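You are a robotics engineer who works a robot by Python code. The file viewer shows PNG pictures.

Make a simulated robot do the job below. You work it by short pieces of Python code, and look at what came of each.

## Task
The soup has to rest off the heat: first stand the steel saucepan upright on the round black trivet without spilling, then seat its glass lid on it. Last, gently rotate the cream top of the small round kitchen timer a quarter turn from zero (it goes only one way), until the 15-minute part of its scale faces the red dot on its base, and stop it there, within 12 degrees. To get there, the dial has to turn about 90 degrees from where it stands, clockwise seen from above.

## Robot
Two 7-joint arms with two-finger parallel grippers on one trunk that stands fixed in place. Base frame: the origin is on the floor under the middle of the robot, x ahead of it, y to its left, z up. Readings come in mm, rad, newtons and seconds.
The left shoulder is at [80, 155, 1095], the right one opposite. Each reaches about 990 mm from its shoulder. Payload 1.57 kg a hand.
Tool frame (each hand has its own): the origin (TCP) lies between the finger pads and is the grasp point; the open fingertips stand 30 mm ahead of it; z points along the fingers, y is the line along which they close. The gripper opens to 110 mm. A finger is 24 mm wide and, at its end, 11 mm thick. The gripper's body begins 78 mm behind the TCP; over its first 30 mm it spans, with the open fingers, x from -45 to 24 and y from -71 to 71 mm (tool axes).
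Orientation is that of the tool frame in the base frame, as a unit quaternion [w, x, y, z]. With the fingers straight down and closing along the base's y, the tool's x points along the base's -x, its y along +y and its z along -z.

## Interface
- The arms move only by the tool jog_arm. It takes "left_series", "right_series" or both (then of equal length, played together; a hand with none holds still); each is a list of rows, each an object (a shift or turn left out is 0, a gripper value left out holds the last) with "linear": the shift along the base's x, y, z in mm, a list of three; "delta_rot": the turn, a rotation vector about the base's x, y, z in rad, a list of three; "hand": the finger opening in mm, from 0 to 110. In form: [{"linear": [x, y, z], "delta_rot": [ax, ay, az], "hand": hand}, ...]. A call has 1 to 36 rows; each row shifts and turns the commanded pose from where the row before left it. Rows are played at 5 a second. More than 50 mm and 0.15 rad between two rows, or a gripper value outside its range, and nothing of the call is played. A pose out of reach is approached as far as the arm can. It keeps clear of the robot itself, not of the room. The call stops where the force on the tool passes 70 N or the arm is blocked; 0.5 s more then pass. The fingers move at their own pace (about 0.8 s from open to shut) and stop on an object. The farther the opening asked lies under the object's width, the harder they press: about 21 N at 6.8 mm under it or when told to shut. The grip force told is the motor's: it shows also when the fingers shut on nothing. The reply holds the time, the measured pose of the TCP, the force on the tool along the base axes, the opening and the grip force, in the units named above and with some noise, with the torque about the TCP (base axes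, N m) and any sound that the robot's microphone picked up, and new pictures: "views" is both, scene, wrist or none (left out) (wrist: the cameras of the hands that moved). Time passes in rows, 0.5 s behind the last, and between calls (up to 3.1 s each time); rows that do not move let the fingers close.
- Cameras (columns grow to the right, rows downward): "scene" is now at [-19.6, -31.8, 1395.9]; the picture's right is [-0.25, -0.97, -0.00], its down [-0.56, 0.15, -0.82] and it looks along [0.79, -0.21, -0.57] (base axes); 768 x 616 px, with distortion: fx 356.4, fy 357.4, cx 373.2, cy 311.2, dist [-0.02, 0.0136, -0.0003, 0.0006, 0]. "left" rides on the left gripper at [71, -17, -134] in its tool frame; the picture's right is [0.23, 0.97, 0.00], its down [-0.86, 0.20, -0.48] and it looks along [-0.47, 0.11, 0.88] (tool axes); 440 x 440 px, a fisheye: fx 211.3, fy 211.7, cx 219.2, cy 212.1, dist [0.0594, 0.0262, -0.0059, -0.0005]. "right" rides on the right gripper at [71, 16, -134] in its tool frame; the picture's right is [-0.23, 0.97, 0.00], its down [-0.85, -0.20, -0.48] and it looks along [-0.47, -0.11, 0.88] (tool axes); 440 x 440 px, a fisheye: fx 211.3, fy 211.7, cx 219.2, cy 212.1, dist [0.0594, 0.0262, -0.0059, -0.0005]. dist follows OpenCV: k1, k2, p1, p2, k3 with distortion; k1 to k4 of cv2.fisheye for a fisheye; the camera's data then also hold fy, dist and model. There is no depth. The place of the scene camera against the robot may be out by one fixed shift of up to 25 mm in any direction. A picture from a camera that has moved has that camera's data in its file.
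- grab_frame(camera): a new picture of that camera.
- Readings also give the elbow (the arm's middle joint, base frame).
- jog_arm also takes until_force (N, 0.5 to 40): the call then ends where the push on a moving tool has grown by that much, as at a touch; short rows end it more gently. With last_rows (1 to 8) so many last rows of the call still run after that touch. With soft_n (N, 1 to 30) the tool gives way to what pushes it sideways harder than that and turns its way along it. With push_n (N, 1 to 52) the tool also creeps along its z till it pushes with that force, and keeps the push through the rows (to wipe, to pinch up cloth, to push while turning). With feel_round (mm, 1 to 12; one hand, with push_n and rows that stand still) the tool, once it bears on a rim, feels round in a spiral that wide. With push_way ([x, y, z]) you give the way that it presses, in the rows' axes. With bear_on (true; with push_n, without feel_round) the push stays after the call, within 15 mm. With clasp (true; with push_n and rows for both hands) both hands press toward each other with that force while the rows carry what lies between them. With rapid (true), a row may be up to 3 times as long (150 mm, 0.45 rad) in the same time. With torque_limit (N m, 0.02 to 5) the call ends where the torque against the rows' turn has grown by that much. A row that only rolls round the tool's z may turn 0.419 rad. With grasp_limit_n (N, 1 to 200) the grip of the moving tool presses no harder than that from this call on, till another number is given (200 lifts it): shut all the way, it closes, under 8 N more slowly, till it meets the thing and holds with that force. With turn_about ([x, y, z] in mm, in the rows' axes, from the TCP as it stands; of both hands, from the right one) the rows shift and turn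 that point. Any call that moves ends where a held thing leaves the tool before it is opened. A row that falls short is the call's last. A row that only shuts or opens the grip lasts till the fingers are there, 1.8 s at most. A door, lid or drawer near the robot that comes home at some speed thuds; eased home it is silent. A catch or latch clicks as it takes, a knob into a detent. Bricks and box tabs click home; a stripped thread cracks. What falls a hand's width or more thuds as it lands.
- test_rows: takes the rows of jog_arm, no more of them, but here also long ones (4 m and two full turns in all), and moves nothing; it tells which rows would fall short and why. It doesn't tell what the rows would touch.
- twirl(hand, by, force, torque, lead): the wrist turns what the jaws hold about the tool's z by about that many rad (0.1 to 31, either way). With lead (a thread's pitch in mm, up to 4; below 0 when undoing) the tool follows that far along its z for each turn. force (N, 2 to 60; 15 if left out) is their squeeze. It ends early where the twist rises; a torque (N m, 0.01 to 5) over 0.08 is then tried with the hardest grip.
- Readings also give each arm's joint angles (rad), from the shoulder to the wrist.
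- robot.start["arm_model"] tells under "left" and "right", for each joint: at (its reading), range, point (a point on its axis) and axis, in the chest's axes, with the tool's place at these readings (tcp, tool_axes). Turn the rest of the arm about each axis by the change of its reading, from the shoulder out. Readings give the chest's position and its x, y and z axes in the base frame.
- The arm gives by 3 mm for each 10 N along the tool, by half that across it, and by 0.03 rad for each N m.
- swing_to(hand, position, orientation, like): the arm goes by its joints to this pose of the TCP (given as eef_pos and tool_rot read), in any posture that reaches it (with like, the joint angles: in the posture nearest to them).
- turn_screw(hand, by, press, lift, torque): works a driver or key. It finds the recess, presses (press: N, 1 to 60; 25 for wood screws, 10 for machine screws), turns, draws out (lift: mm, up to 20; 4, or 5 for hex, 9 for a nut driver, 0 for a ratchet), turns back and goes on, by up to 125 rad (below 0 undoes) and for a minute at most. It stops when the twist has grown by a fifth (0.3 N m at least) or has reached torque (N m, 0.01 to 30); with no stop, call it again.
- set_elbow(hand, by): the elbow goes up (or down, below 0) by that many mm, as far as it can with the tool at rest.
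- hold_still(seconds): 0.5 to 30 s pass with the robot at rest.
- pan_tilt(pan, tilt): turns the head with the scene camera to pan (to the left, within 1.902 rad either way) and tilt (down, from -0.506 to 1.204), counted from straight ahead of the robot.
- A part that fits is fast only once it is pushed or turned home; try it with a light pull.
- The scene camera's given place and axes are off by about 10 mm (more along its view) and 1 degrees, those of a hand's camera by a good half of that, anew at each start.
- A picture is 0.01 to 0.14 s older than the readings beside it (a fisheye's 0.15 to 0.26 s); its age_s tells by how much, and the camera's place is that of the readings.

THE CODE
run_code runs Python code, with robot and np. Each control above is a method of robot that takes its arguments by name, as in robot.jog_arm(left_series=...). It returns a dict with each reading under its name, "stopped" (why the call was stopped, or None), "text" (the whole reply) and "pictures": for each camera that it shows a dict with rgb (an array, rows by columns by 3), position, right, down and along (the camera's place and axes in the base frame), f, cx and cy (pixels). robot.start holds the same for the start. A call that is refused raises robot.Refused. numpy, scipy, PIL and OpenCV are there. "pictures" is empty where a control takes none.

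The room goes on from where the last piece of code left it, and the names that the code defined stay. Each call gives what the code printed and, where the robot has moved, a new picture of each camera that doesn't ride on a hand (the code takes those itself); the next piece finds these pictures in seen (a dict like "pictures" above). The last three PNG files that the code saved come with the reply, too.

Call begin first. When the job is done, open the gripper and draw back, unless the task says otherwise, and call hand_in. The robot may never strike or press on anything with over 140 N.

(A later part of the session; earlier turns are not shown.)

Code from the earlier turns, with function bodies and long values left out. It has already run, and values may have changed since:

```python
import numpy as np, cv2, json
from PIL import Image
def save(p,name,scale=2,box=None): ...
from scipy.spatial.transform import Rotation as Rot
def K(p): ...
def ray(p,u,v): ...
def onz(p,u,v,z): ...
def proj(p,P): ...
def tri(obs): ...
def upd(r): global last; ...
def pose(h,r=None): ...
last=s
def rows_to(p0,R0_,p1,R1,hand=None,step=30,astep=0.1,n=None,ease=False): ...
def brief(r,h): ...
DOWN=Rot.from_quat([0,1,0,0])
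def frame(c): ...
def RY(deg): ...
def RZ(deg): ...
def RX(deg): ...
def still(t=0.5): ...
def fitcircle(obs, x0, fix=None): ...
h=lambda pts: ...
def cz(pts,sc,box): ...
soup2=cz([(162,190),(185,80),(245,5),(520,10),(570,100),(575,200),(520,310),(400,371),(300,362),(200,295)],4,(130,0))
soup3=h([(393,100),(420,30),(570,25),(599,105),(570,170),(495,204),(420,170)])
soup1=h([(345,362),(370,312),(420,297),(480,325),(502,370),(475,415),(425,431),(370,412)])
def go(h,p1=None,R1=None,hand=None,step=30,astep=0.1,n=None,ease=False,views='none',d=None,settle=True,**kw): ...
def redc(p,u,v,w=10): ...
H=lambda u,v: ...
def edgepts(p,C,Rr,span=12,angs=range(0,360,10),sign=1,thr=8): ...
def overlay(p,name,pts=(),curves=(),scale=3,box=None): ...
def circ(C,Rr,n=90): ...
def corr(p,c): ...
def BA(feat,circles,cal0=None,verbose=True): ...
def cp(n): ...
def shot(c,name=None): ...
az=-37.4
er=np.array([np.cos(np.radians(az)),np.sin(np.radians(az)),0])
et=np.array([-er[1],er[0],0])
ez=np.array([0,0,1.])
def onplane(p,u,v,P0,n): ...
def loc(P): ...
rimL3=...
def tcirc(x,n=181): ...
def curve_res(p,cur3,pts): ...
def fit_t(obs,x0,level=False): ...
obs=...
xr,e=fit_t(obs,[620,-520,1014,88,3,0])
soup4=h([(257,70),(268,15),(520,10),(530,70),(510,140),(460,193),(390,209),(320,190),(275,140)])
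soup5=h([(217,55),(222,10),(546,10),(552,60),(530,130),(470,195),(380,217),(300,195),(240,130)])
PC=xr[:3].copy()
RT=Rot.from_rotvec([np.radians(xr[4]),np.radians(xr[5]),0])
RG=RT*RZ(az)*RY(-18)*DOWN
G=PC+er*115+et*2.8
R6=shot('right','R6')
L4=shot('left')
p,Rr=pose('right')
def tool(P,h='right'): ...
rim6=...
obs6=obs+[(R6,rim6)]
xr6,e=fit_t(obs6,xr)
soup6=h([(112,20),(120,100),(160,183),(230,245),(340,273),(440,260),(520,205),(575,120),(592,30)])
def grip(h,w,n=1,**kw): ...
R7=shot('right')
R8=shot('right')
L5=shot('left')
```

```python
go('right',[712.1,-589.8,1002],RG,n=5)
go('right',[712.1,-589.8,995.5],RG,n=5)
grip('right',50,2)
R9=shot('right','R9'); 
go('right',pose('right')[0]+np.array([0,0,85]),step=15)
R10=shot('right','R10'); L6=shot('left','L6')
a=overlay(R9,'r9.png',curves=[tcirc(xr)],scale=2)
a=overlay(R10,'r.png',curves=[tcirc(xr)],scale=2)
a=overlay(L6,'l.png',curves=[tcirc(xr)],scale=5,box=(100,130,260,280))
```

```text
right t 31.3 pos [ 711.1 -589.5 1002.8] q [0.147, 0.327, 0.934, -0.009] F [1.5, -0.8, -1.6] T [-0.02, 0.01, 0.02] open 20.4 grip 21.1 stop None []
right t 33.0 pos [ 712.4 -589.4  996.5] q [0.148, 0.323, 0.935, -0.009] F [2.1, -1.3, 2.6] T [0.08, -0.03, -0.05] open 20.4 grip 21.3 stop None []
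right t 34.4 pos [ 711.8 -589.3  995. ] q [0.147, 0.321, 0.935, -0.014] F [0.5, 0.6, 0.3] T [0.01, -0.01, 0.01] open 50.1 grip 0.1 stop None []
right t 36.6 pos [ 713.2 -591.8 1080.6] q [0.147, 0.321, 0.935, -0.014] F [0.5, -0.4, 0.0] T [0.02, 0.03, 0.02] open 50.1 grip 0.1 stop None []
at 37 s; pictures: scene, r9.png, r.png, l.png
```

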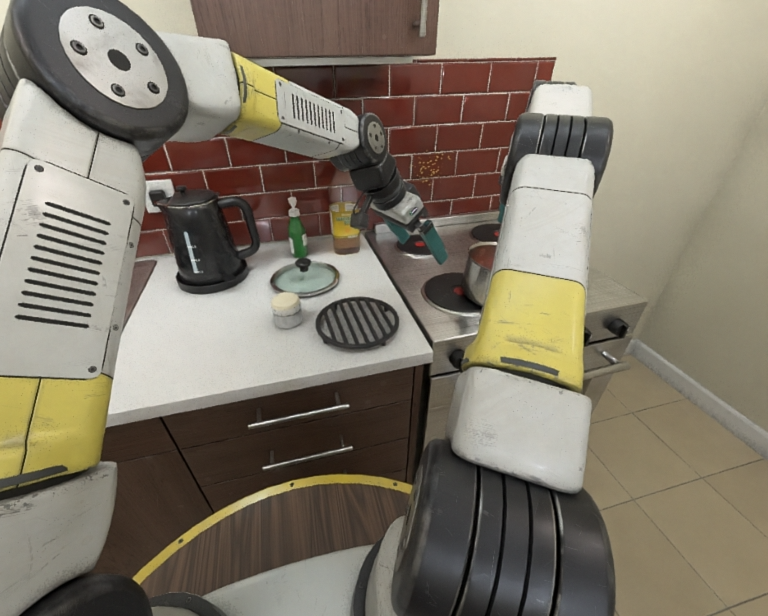

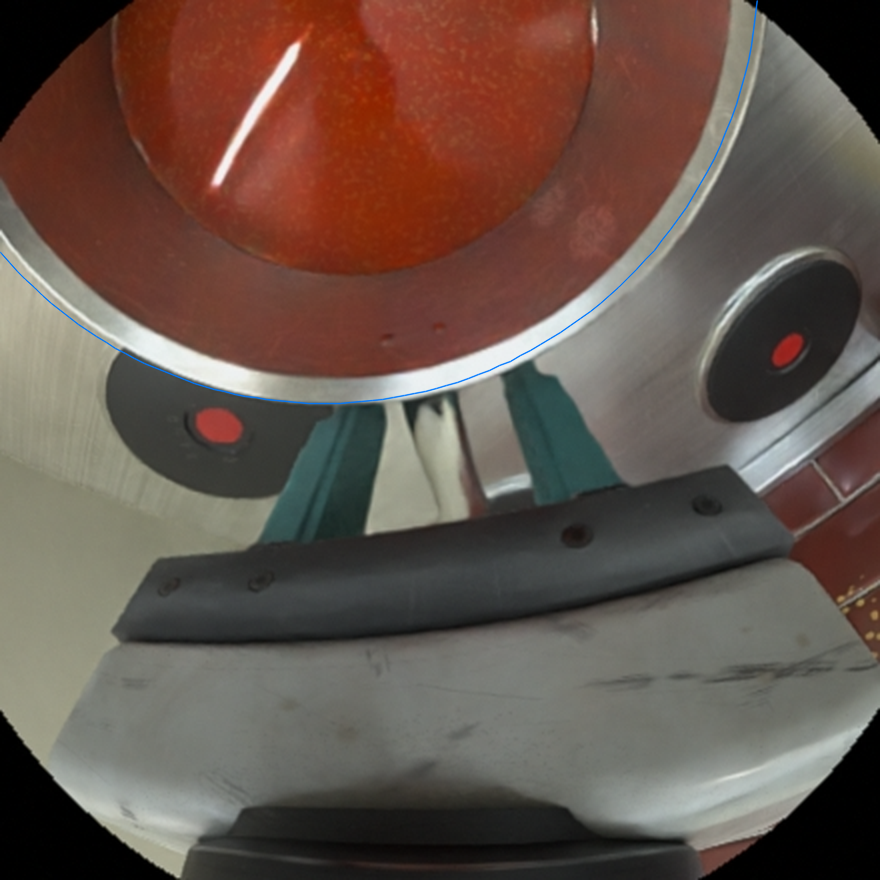

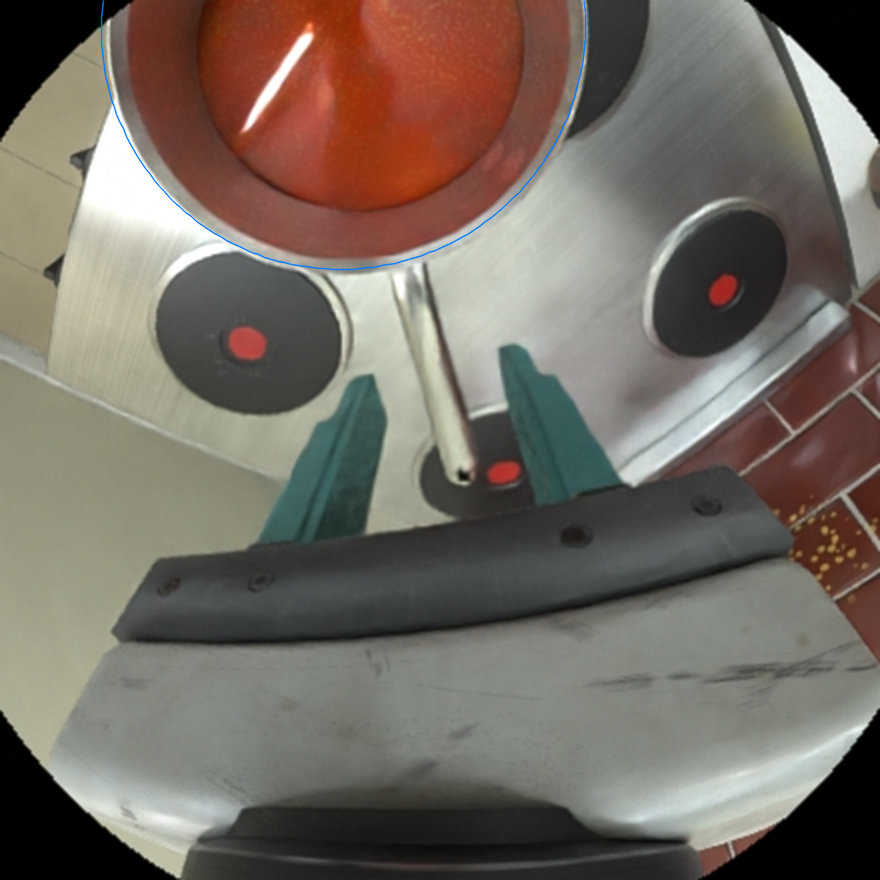

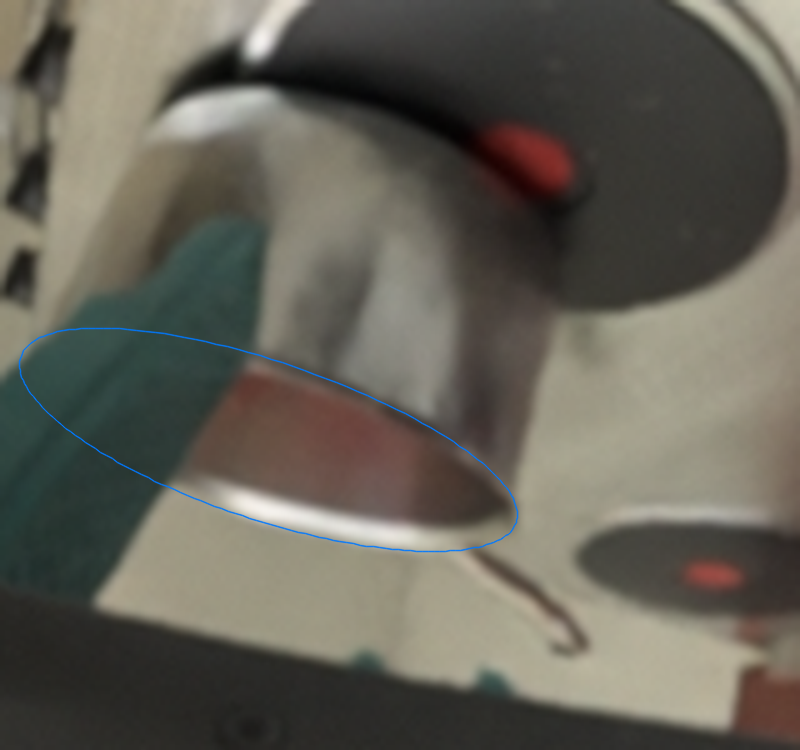

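```python
PC=np.array([620.3,-521.5,1015.6]); RT=Rot.from_rotvec(np.radians([4.8,-2.2,0]))
def U(a): return np.array([np.cos(np.radians(a)),np.sin(np.radians(a)),0])
phL=az+90-7; phR=az-90+7
tL,tR=36,10
def grips(PC,RT,dz=0,yaw=0):
    Rz=RZ(yaw)
    # closing axis radial at a point a little ahead of the TCP
    pL=PC+RT.apply(Rz.apply(U(phL)*85+U(phL-90)*(-3)+ez*(-5+dz)))
    pR=PC+RT.apply(Rz.apply(U(phR)*85+U(phR+90)*(-1)+ez*(-2+dz)))
    return (pL,RT*Rz*RZ(phL-90)*RY(-tL)*DOWN),(pR,RT*Rz*RZ(phR+90)*RY(-tR)*DOWN)
def onerow(a,b): return {'linear':(b[0]-a[0]).tolist(),'delta_rot':(b[1]*a[1].inv()).as_rotvec().tolist()}
I=Rot.identity(); TV=np.array([602.7,-169.2,925.])
way=[grips(PC,RT,70),grips(PC,RT),grips(PC+ez*45,I),grips(TV+ez*140,I),grips(TV+ez*97,I)]
Ls=[pose('left')]+[w[0] for w in way]; Rs=[pose('right')]+[w[1] for w in way]
for w in way: print(w[0][0],w[1][0])
t=robot.test_rows(left_series=[onerow(a,b) for a,b in zip(Ls,Ls[1:])],right_series=[onerow(a,b) for a,b in zip(Rs,Rs[1:])])
print(t['text'])
```

```text
[ 675.  -464.4 1087.8] [ 574.  -599.7 1075.5]
[ 677.7 -458.6 1018.1] [ 576.7 -593.8 1005.8]
[ 677.6 -458.7 1055.6] [ 576.4 -594.3 1058.6]
[ 660.  -106.4 1060. ] [ 558.8 -242.  1063. ]
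[ 660.  -106.4 1017. ] [ 558.8 -242.  1020. ]
left hand would fall short: row 1 (row 1: the arm is stretched; short by 4.0 mm and 0.017 rad; another posture of the arm reaches the last pose)
at 37 s; pictures: scene
```

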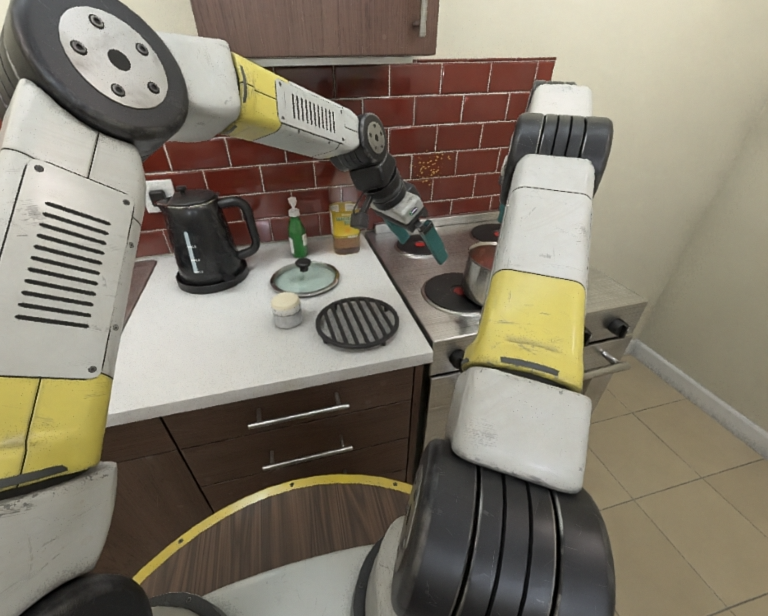

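```python
phL=az+90-3; phR=az-90+9
tL,tR=43,10
way=[grips(PC,RT,55),grips(PC,RT),grips(PC+ez*45,I),grips(TV+ez*140,I),grips(TV+ez*97,I)]
Ls=[pose('left')]+[w[0] for w in way]; Rs=[pose('right')]+[w[1] for w in way]
for w in way:
    print(w[0][0],w[1][0],'wrist dist',np.linalg.norm(w[0][0]-243*w[0][1].apply([0,0,1])-[81,155,1095]).round(),np.linalg.norm(w[1][0]-243*w[1][1].apply([0,0,1])-[81,-155,1095]).round())
t=robot.test_rows(left_series=[onerow(a,b) for a,b in zip(Ls,Ls[1:])],right_series=[onerow(a,b) for a,b in zip(Rs,Rs[1:])])
print(t['text'])
```

```text
[ 671.  -459.3 1073. ] [ 577.1 -599.9 1060.6] wrist dist 712.0 665.0
[ 673.2 -454.7 1018.2] [ 579.2 -595.3 1005.8] wrist dist 699.0 648.0
[ 673.1 -454.8 1055.6] [ 579.  -595.8 1058.6] wrist dist 699.0 656.0
[ 655.5 -102.5 1060. ] [ 561.4 -243.5 1063. ] wrist dist 494.0 494.0
[ 655.5 -102.5 1017. ] [ 561.4 -243.5 1020. ] wrist dist 483.0 478.0
every row is in reach
at 37 s; pictures: scene
```

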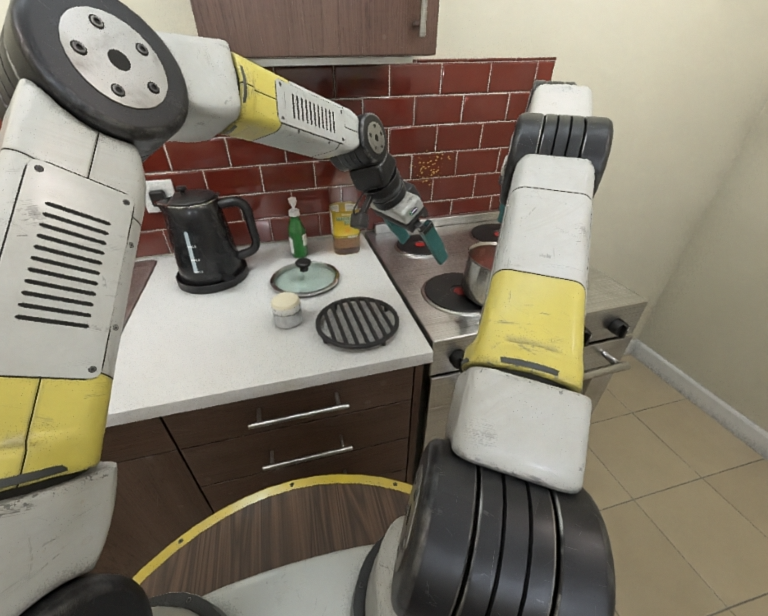

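```python
gl,gr=grips(PC,RT,60)
go('right',gr[0],gr[1],hand=40,step=20)
go('left',gl[0]+np.array([-20,40,10]),gl[1],hand=40,step=20)
go('left',gl[0],gl[1],step=10,until_force=5)
print(last['left_elbow'],last['right_elbow'])
xr=np.array([*PC,88.8,4.8,-2.2])
R11=shot('right','R11'); L7=shot('left','L7')
overlay(R11,'r.png',curves=[tcirc(xr)],scale=2);overlay(L7,'l.png',curves=[tcirc(xr)],scale=2);
```

```text
right t 38.8 pos [ 573.8 -598.8 1065.1] q [0.09, 0.25, 0.964, 0.025] F [0.1, -0.4, -0.4] T [0.01, 0.03, -0.02] open 40.1 grip 0.0 stop None []
left t 41.0 pos [ 650.2 -420.  1088.4] q [0.344, 0.336, 0.873, -0.083] F [-0.1, 0.4, 0.3] T [-0.02, 0.01, 0.02] open 39.6 grip 0.1 stop None []
left t 43.8 pos [ 671.5 -461.3 1077.1] q [0.348, 0.338, 0.87, -0.084] F [-0.5, -0.6, 0.0] T [0.01, 0.0, -0.02] open 39.6 grip 0.1 stop None []
[307.4, -100.5, 1291.0] [270.0, -365.9, 1368.8]
at 44 s; pictures: scene, r.png, l.png
```

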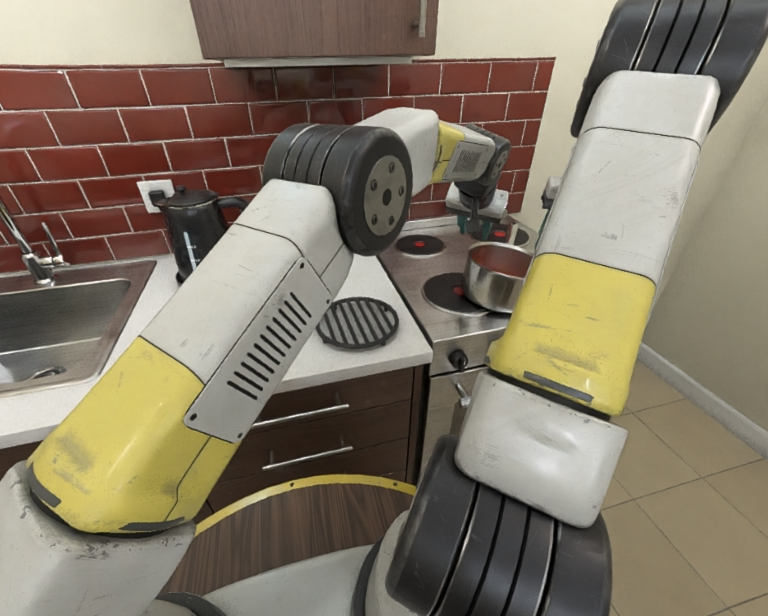

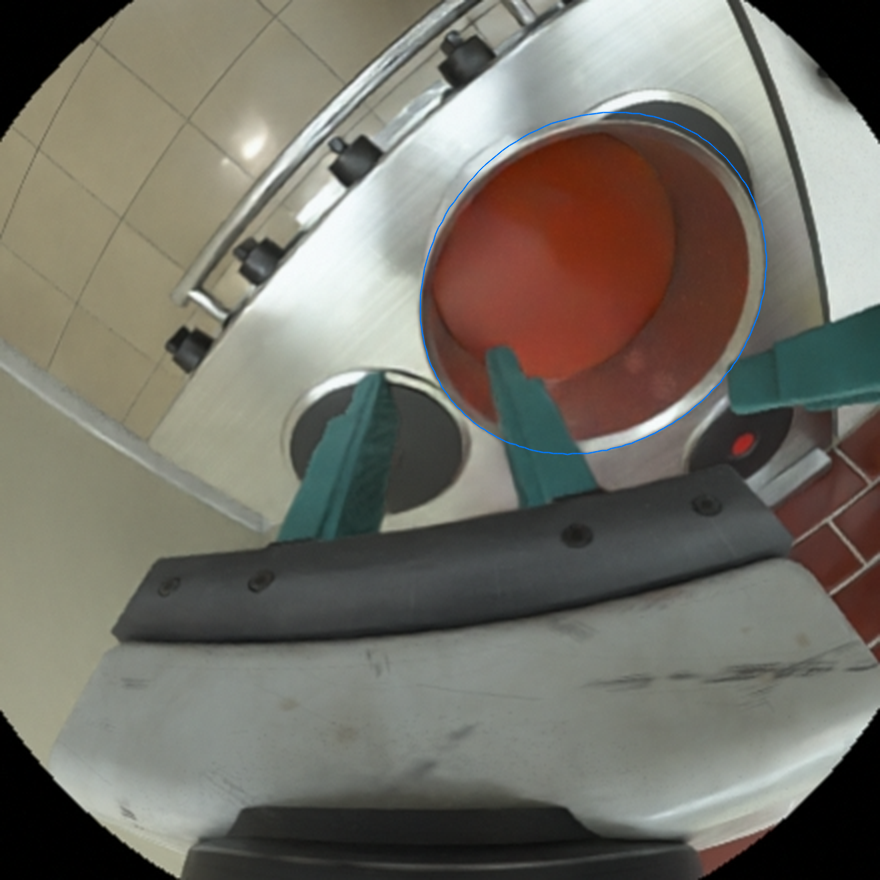

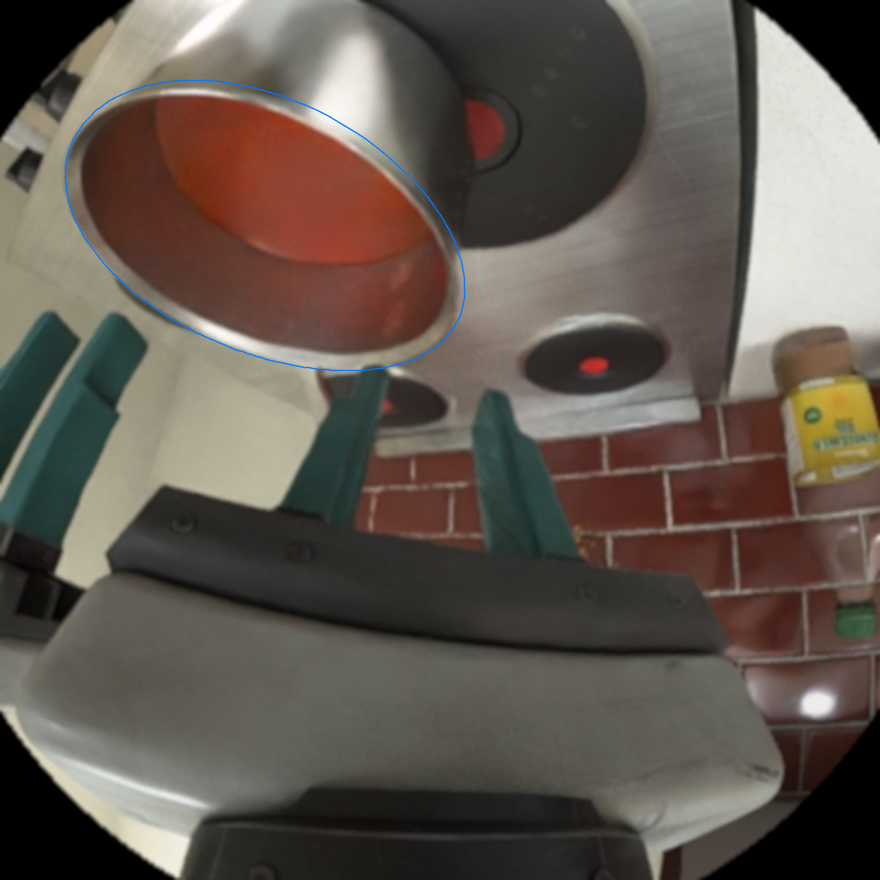

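```python
rim11=h([(420,300),(432,240),(462,188),(510,146),(570,121),(630,118),(690,137),(740,180),(764,250),(758,310),(720,378),(660,430),(600,451),(470,412),(435,370)])
rimL7=h([(66,180),(78,130),(120,94),(190,82),(260,91),(330,120),(400,175),(445,230),(464,285),(450,335),(400,364),(330,369),(250,352),(170,320),(105,268),(76,220)])
rim9=h([(0,235),(60,298),(140,357),(230,392),(320,405),(410,399),(490,380),(570,342),(650,280),(715,190),(752,100),(764,25)])
xr,e=fit_t([(R11,rim11),(L7,rimL7),(R9,rim9),(L6,rimL3)],xr); print(xr,e)
PC=xr[:3].copy(); RT=Rot.from_rotvec(np.radians([xr[4],xr[5],0]))
def go2(gl,gr,n=10,ease=False,hand=None,**kw):
    a=pose('left');b=pose('right')
    r=upd(robot.jog_arm(left_series=rows_to(*a,*gl,hand=hand,n=n,ease=ease),right_series=rows_to(*b,*gr,hand=hand,n=n,ease=ease),**kw))
    for l in r['text'].split('\n'):
        if not any(l.startswith(x) for x in('time','left_','right_','chest','head','right joints allow','left joints allow')): print('  !',l)
    r2=still(); brief(r2,'left'); brief(r2,'right'); return r
gl,gr=grips(PC,RT); print(gl[0],gr[0])
go2(gl,gr,n=12,until_force=4)
R12=shot('right','R12'); L8=shot('left','L8')
overlay(R12,'r.png',curves=[tcirc(xr)],scale=2);overlay(L8,'l.png',curves=[tcirc(xr)],scale=2);
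```

```text
[ 621.5 -522.9 1014.5   89.3    5.4   -2.5] 1.1992063238134893
[ 674.3 -456.1 1018.1] [ 580.5 -596.5 1003.6]
left t 47.5 pos [ 673.9 -456.4 1017.5] q [0.348, 0.339, 0.87, -0.08] F [-0.1, -0.4, 0.0] T [-0.03, 0.0, -0.01] open 39.6 grip 0.1 stop None []
right t 47.5 pos [ 583.1 -596.4 1006.9] q [0.094, 0.246, 0.964, 0.031] F [0.0, 0.0, -0.2] T [0.01, -0.01, 0.0] open 40.1 grip 0.0 stop None []
at 47 s; pictures: scene, r.png, l.png
```

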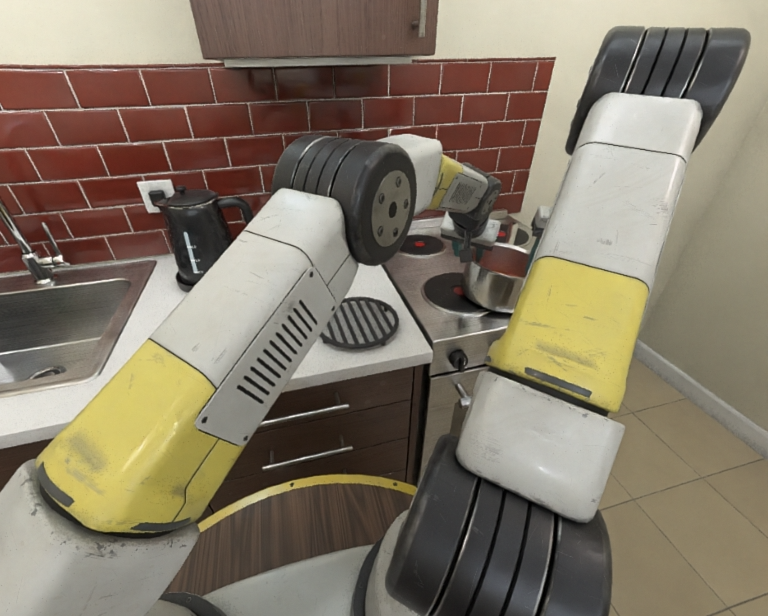

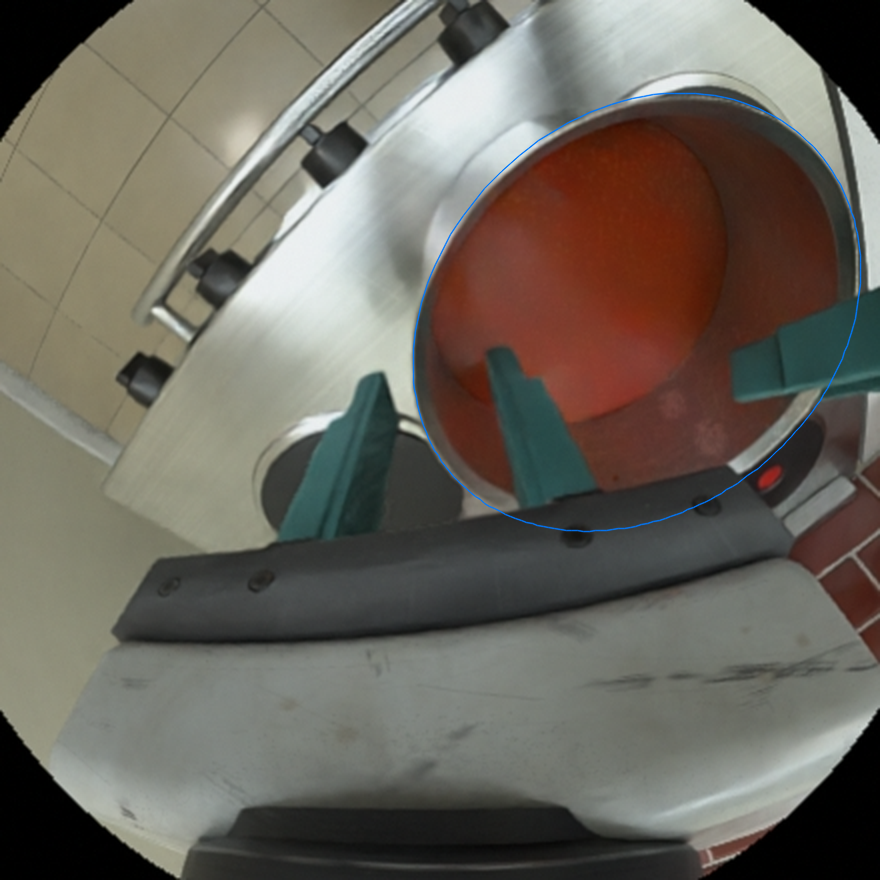

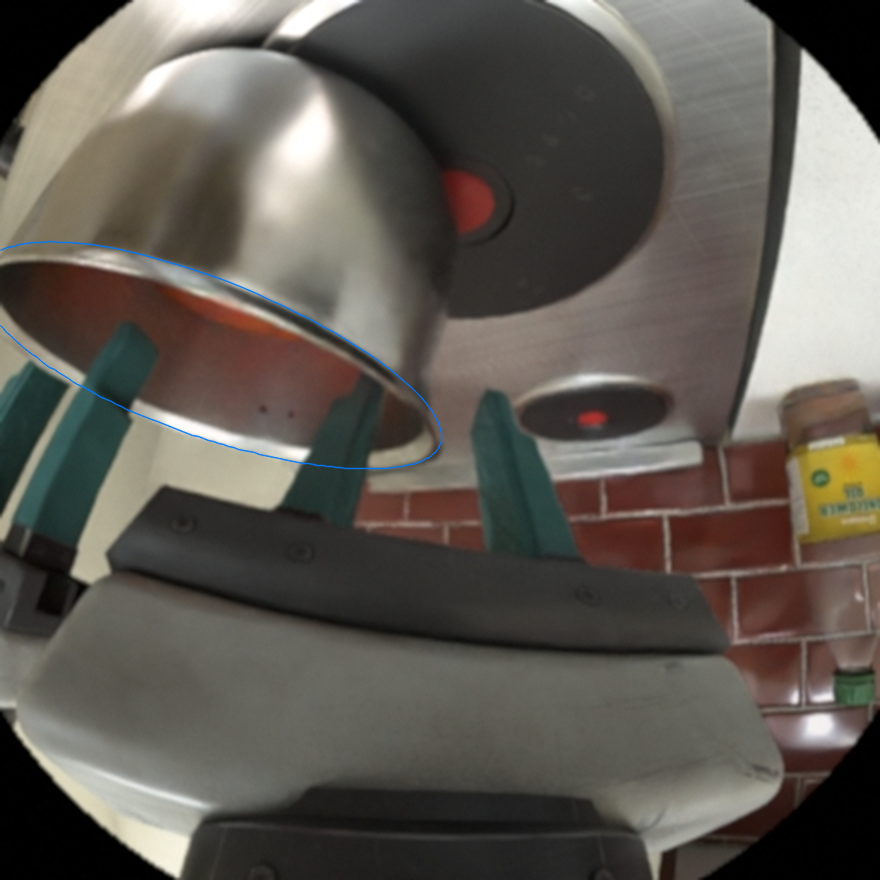

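```python
def rimtool(hd,x=None):
    c=tcirc(xr if x is None else x,721); p,Rr=pose(hd); T=Rr.inv().apply(c-p); i=np.argmin(np.linalg.norm(T,axis=1)); return T[[ (i-16)%720,i,(i+16)%720]]
print(rimtool('left'),rimtool('right'))
gl,gr=grips(PC,RT,dz=-3)
go2(gl,gr,n=3)
print(rimtool('left'),rimtool('right'))
def grip2(w,n=1,**kw):
    r=upd(robot.jog_arm(left_series=[{'hand':w}]*n,right_series=[{'hand':w}]*n,**kw)); r2=still(); brief(r2,'left'); brief(r2,'right')
grip2(16)
R13=shot('right'); L9=shot('left')
Image.fromarray(np.hstack([L9['rgb'][130:290,130:310],R13['rgb'][130:290,130:310]])).resize((1440,640),Image.LANCZOS).save('r.png')
```

```text
[[-13.    4.4   4.6]
 [ -3.9   4.8  -4. ]
 [  5.1   3.5 -12.4]] [[ 12.3  -5.3  -1. ]
 [  0.1  -6.1   1.1]
 [-12.2  -5.1   3.3]]
left t 48.9 pos [ 673.7 -456.8 1015.2] q [0.347, 0.341, 0.87, -0.076] F [0.3, 0.1, -0.3] T [0.01, 0.0, 0.01] open 39.6 grip 0.0 stop None []
right t 48.9 pos [ 581.1 -597.   997.8] q [0.097, 0.251, 0.963, 0.03] F [-1.3, -0.6, -0.9] T [0.03, -0.04, 0.03] open 40.1 grip 0.0 stop None []
[[-14.4   5.1   2.8]
 [ -5.3   5.5  -5.7]
 [  3.8   4.2 -14.1]] [[ 10.8  -2.8  -9.9]
 [ -1.4  -3.6  -7.7]
 [-13.7  -2.7  -5.4]]
left t 50.2 pos [ 673.  -456.9 1015.7] q [0.349, 0.343, 0.869, -0.075] F [-1.7, -1.6, -0.6] T [0.01, 0.05, -0.03] open 15.9 grip 1.0 stop None []
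right t 50.2 pos [ 581.7 -596.4  996.9] q [0.096, 0.25, 0.963, 0.028] F [0.4, 0.0, -0.5] T [-0.02, 0.01, 0.02] open 16.1 grip 0.1 stop None []
at 50 s; pictures: scene, r.png
```

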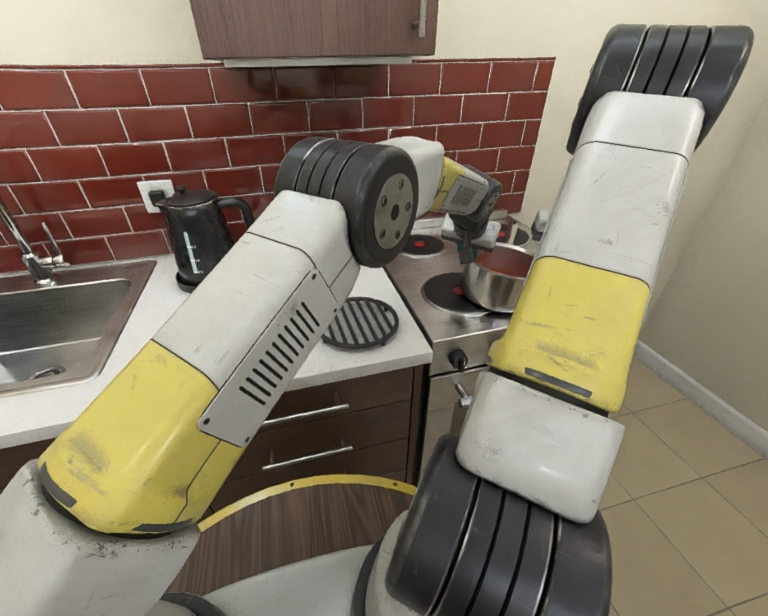

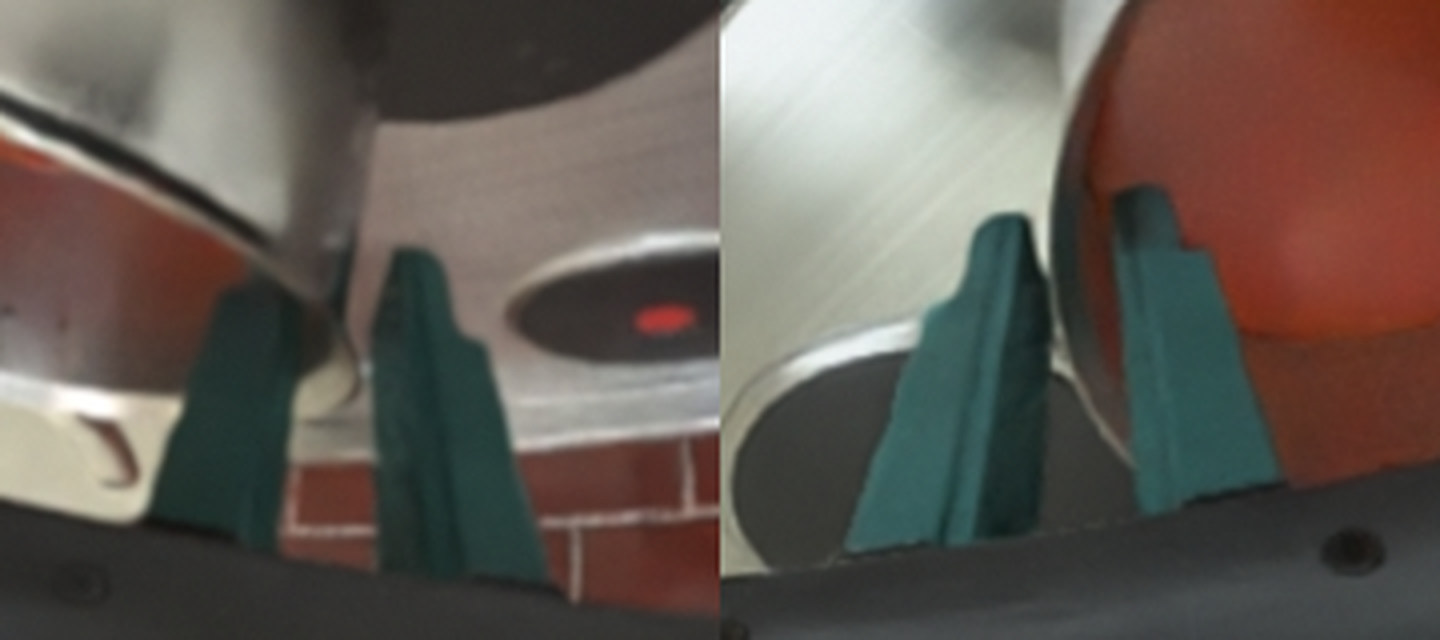

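```python
go('left',d=-U(phL)*3,n=2)
grip2(11)
grip2(0,3)
R13=shot('right'); L9=shot('left')
Image.fromarray(np.hstack([L9['rgb'],R13['rgb']])).resize((1584,792),Image.LANCZOS).save('r.png')
```

```text
left t 51.4 pos [ 673.4 -458.1 1015.2] q [0.35, 0.341, 0.869, -0.075] F [0.0, 0.3, -0.7] T [-0.01, -0.01, 0.02] open 15.6 grip 0.1 stop None []
left t 53.1 pos [ 672.9 -458.5 1014. ] q [0.347, 0.343, 0.87, -0.075] F [-1.9, -0.5, 0.2] T [0.01, 0.14, -0.08] open 11.7 grip 2.8 stop None []
right t 53.1 pos [ 580.  -597.   998.8] q [0.095, 0.25, 0.963, 0.028] F [1.4, 0.2, 0.1] T [-0.01, -0.01, -0.01] open 11.3 grip 0.0 stop None []
left t 54.7 pos [ 674.9 -458.4 1015.9] q [0.348, 0.34, 0.87, -0.081] F [0.4, -1.8, 0.1] T [-0.25, 0.14, -0.09] open 10.8 grip 20.9 stop None []
right t 54.7 pos [ 581.  -596.1  998. ] q [0.1, 0.245, 0.964, 0.038] F [-0.2, 3.7, -0.1] T [0.4, -0.38, 0.35] open 7.8 grip 21.3 stop None []
at 55 s; pictures: scene, r.png
```

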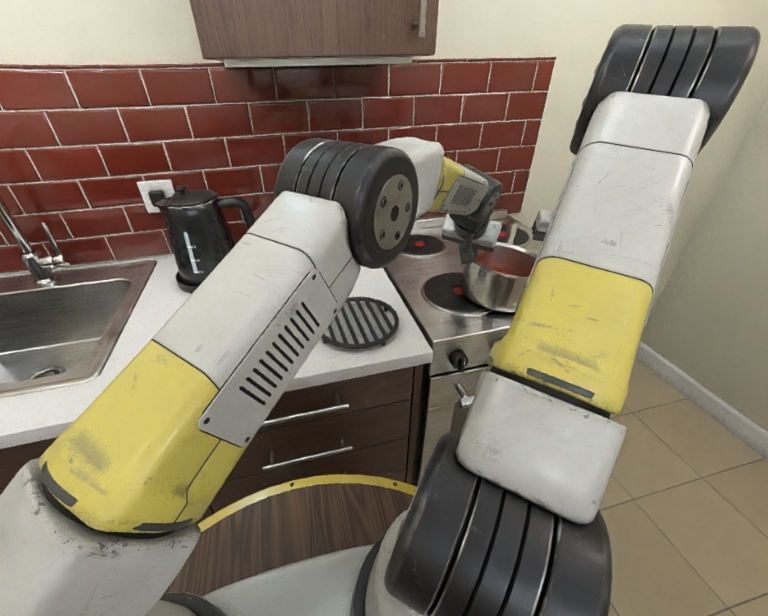

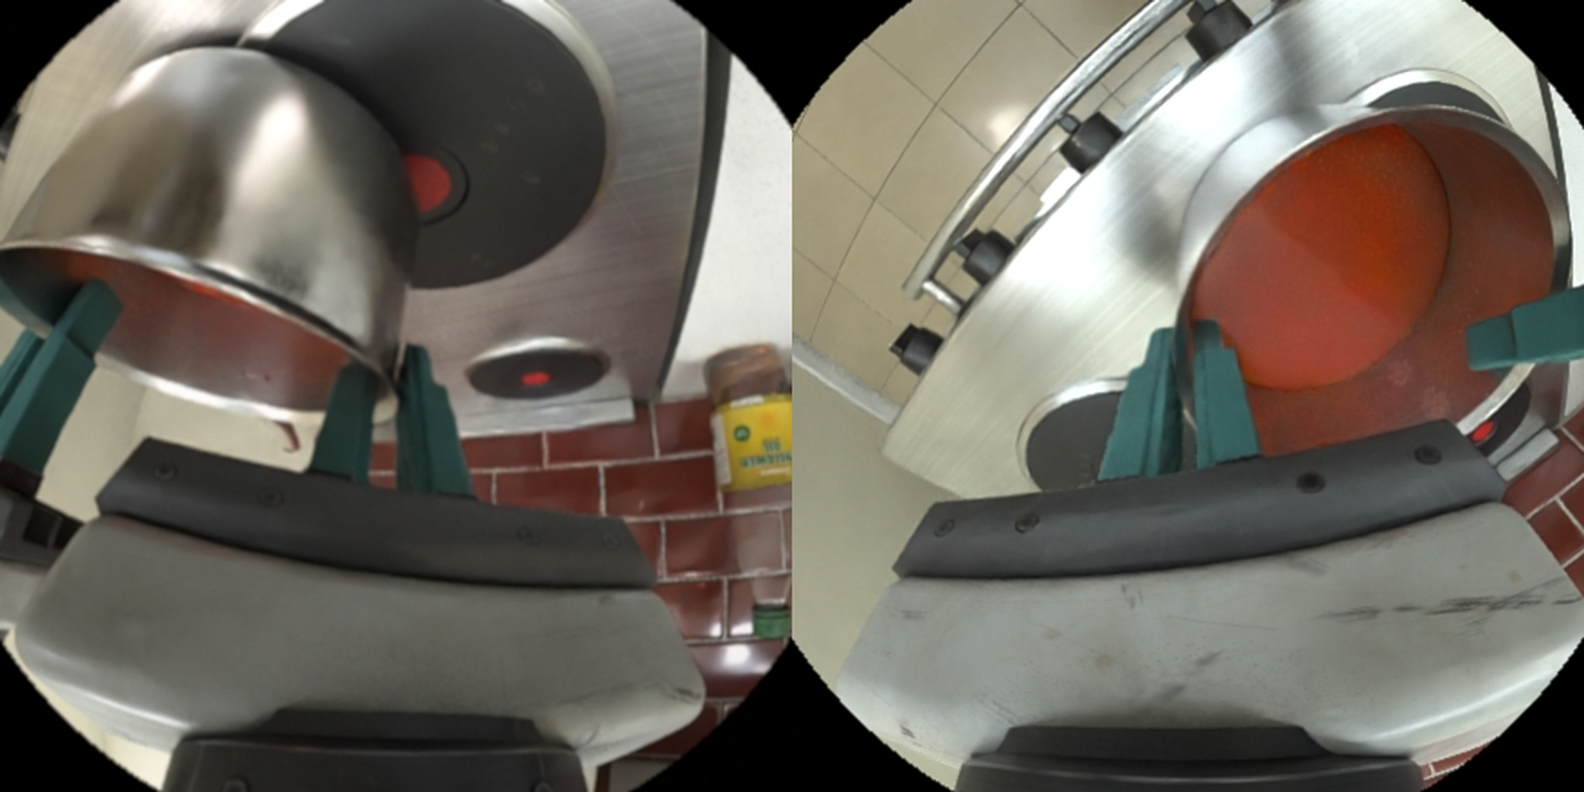

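```python
def rigid(d,rv=(0,0,0),c=None,n=10,ease=True,**kw):
    d=np.array(d,float); rv=np.array(rv,float); ser={}
    t=np.linspace(0,1,n+1)
    if ease: t=t-np.sin(2*np.pi*t)/(2*np.pi)
    if c is None: c=(pose('left')[0]+pose('right')[0])/2
    for hd in('left','right'):
        p=pose(hd)[0]; P=[c+d*w+Rot.from_rotvec(rv*w).apply(p-c) for w in t]
        ser[hd+'_series']=[{'linear':(P[i+1]-P[i]).tolist(),'delta_rot':(rv*(t[i+1]-t[i])).tolist()} for i in range(n)]
    r=upd(robot.jog_arm(**ser,**kw))
    for l in r['text'].split('\n'):
        if not any(l.startswith(x) for x in('time','left_','right_','chest','head','right joints allow','left joints allow')): print('  !',l)
    if r['stopped']: brief(r,'left'); brief(r,'right')
    r2=still(); brief(r2,'left'); brief(r2,'right')
    print('sumF',np.array(r2['left_ft_force'])+r2['right_ft_force'],'sep',np.linalg.norm(pose('left')[0]-pose('right')[0]).round(1))
    return r
def both(name='b.png'):
    a=shot('left');b=shot('right')
    Image.fromarray(np.hstack([a['rgb'],b['rgb']])).resize((1584,792),Image.LANCZOS).save(name); return a,b
rigid([0,0,15],n=8)
L10,R14=both()
```

```text
left t 56.9 pos [ 672.1 -457.4 1027.2] q [0.347, 0.338, 0.871, -0.079] F [0.6, -3.6, -5.4] T [-0.15, 0.06, 0.09] open 11.1 grip 20.9 stop None []
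right t 56.9 pos [ 580.6 -596.6 1013. ] q [0.093, 0.244, 0.965, 0.038] F [-2.7, 3.6, -2.9] T [0.42, -0.19, 0.44] open 7.7 grip 20.9 stop None []
sumF [-2.1  0.  -8.3] sep 167.2
at 57 s; pictures: scene, b.png
```

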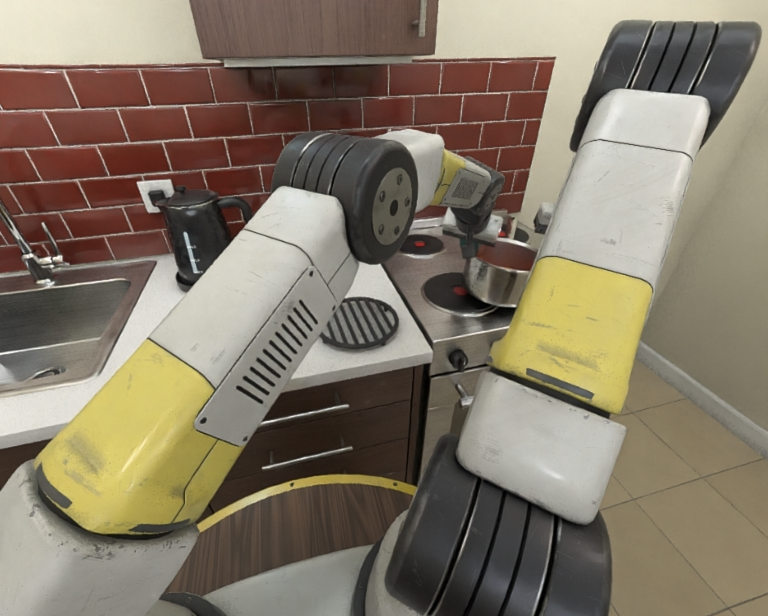

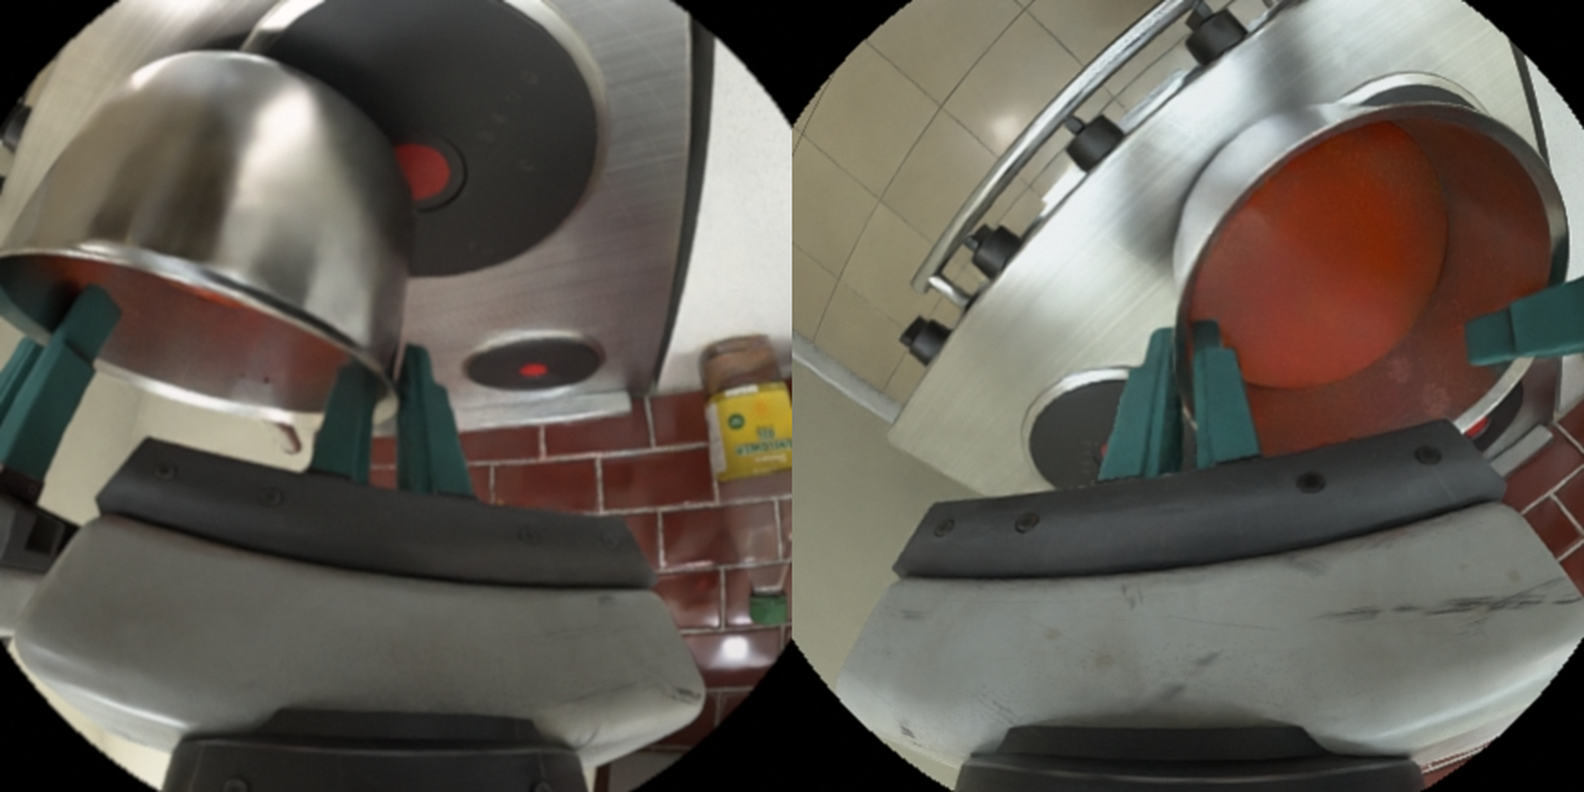

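```python
rigid([0,0,28],np.radians([-5.2,2.3,0]),n=12)
L11,R15=both()
mid=(pose('left')[0]+pose('right')[0])/2; print(mid)
xg=np.array([*(mid+np.array([-5,3,8])),89,0,0])
overlay(L11,'l.png',curves=[tcirc(xg)],scale=2);overlay(R15,'r.png',curves=[tcirc(xg)],scale=2);
```

```text
left t 60.0 pos [ 673.7 -457.9 1047.5] q [0.344, 0.323, 0.873, -0.125] F [0.4, -3.4, -5.8] T [-0.11, 0.14, 0.02] open 10.9 grip 20.9 stop None []
right t 60.0 pos [ 581.2 -596.5 1048.2] q [0.091, 0.239, 0.967, -0.011] F [0.8, 4.0, -2.5] T [0.39, -0.24, 0.29] open 7.7 grip 21.1 stop None []
sumF [ 1.2  0.6 -8.3] sep 166.6
[ 627.5 -527.2 1047.8]
at 60 s; pictures: scene, b.png, l.png, r.png
```

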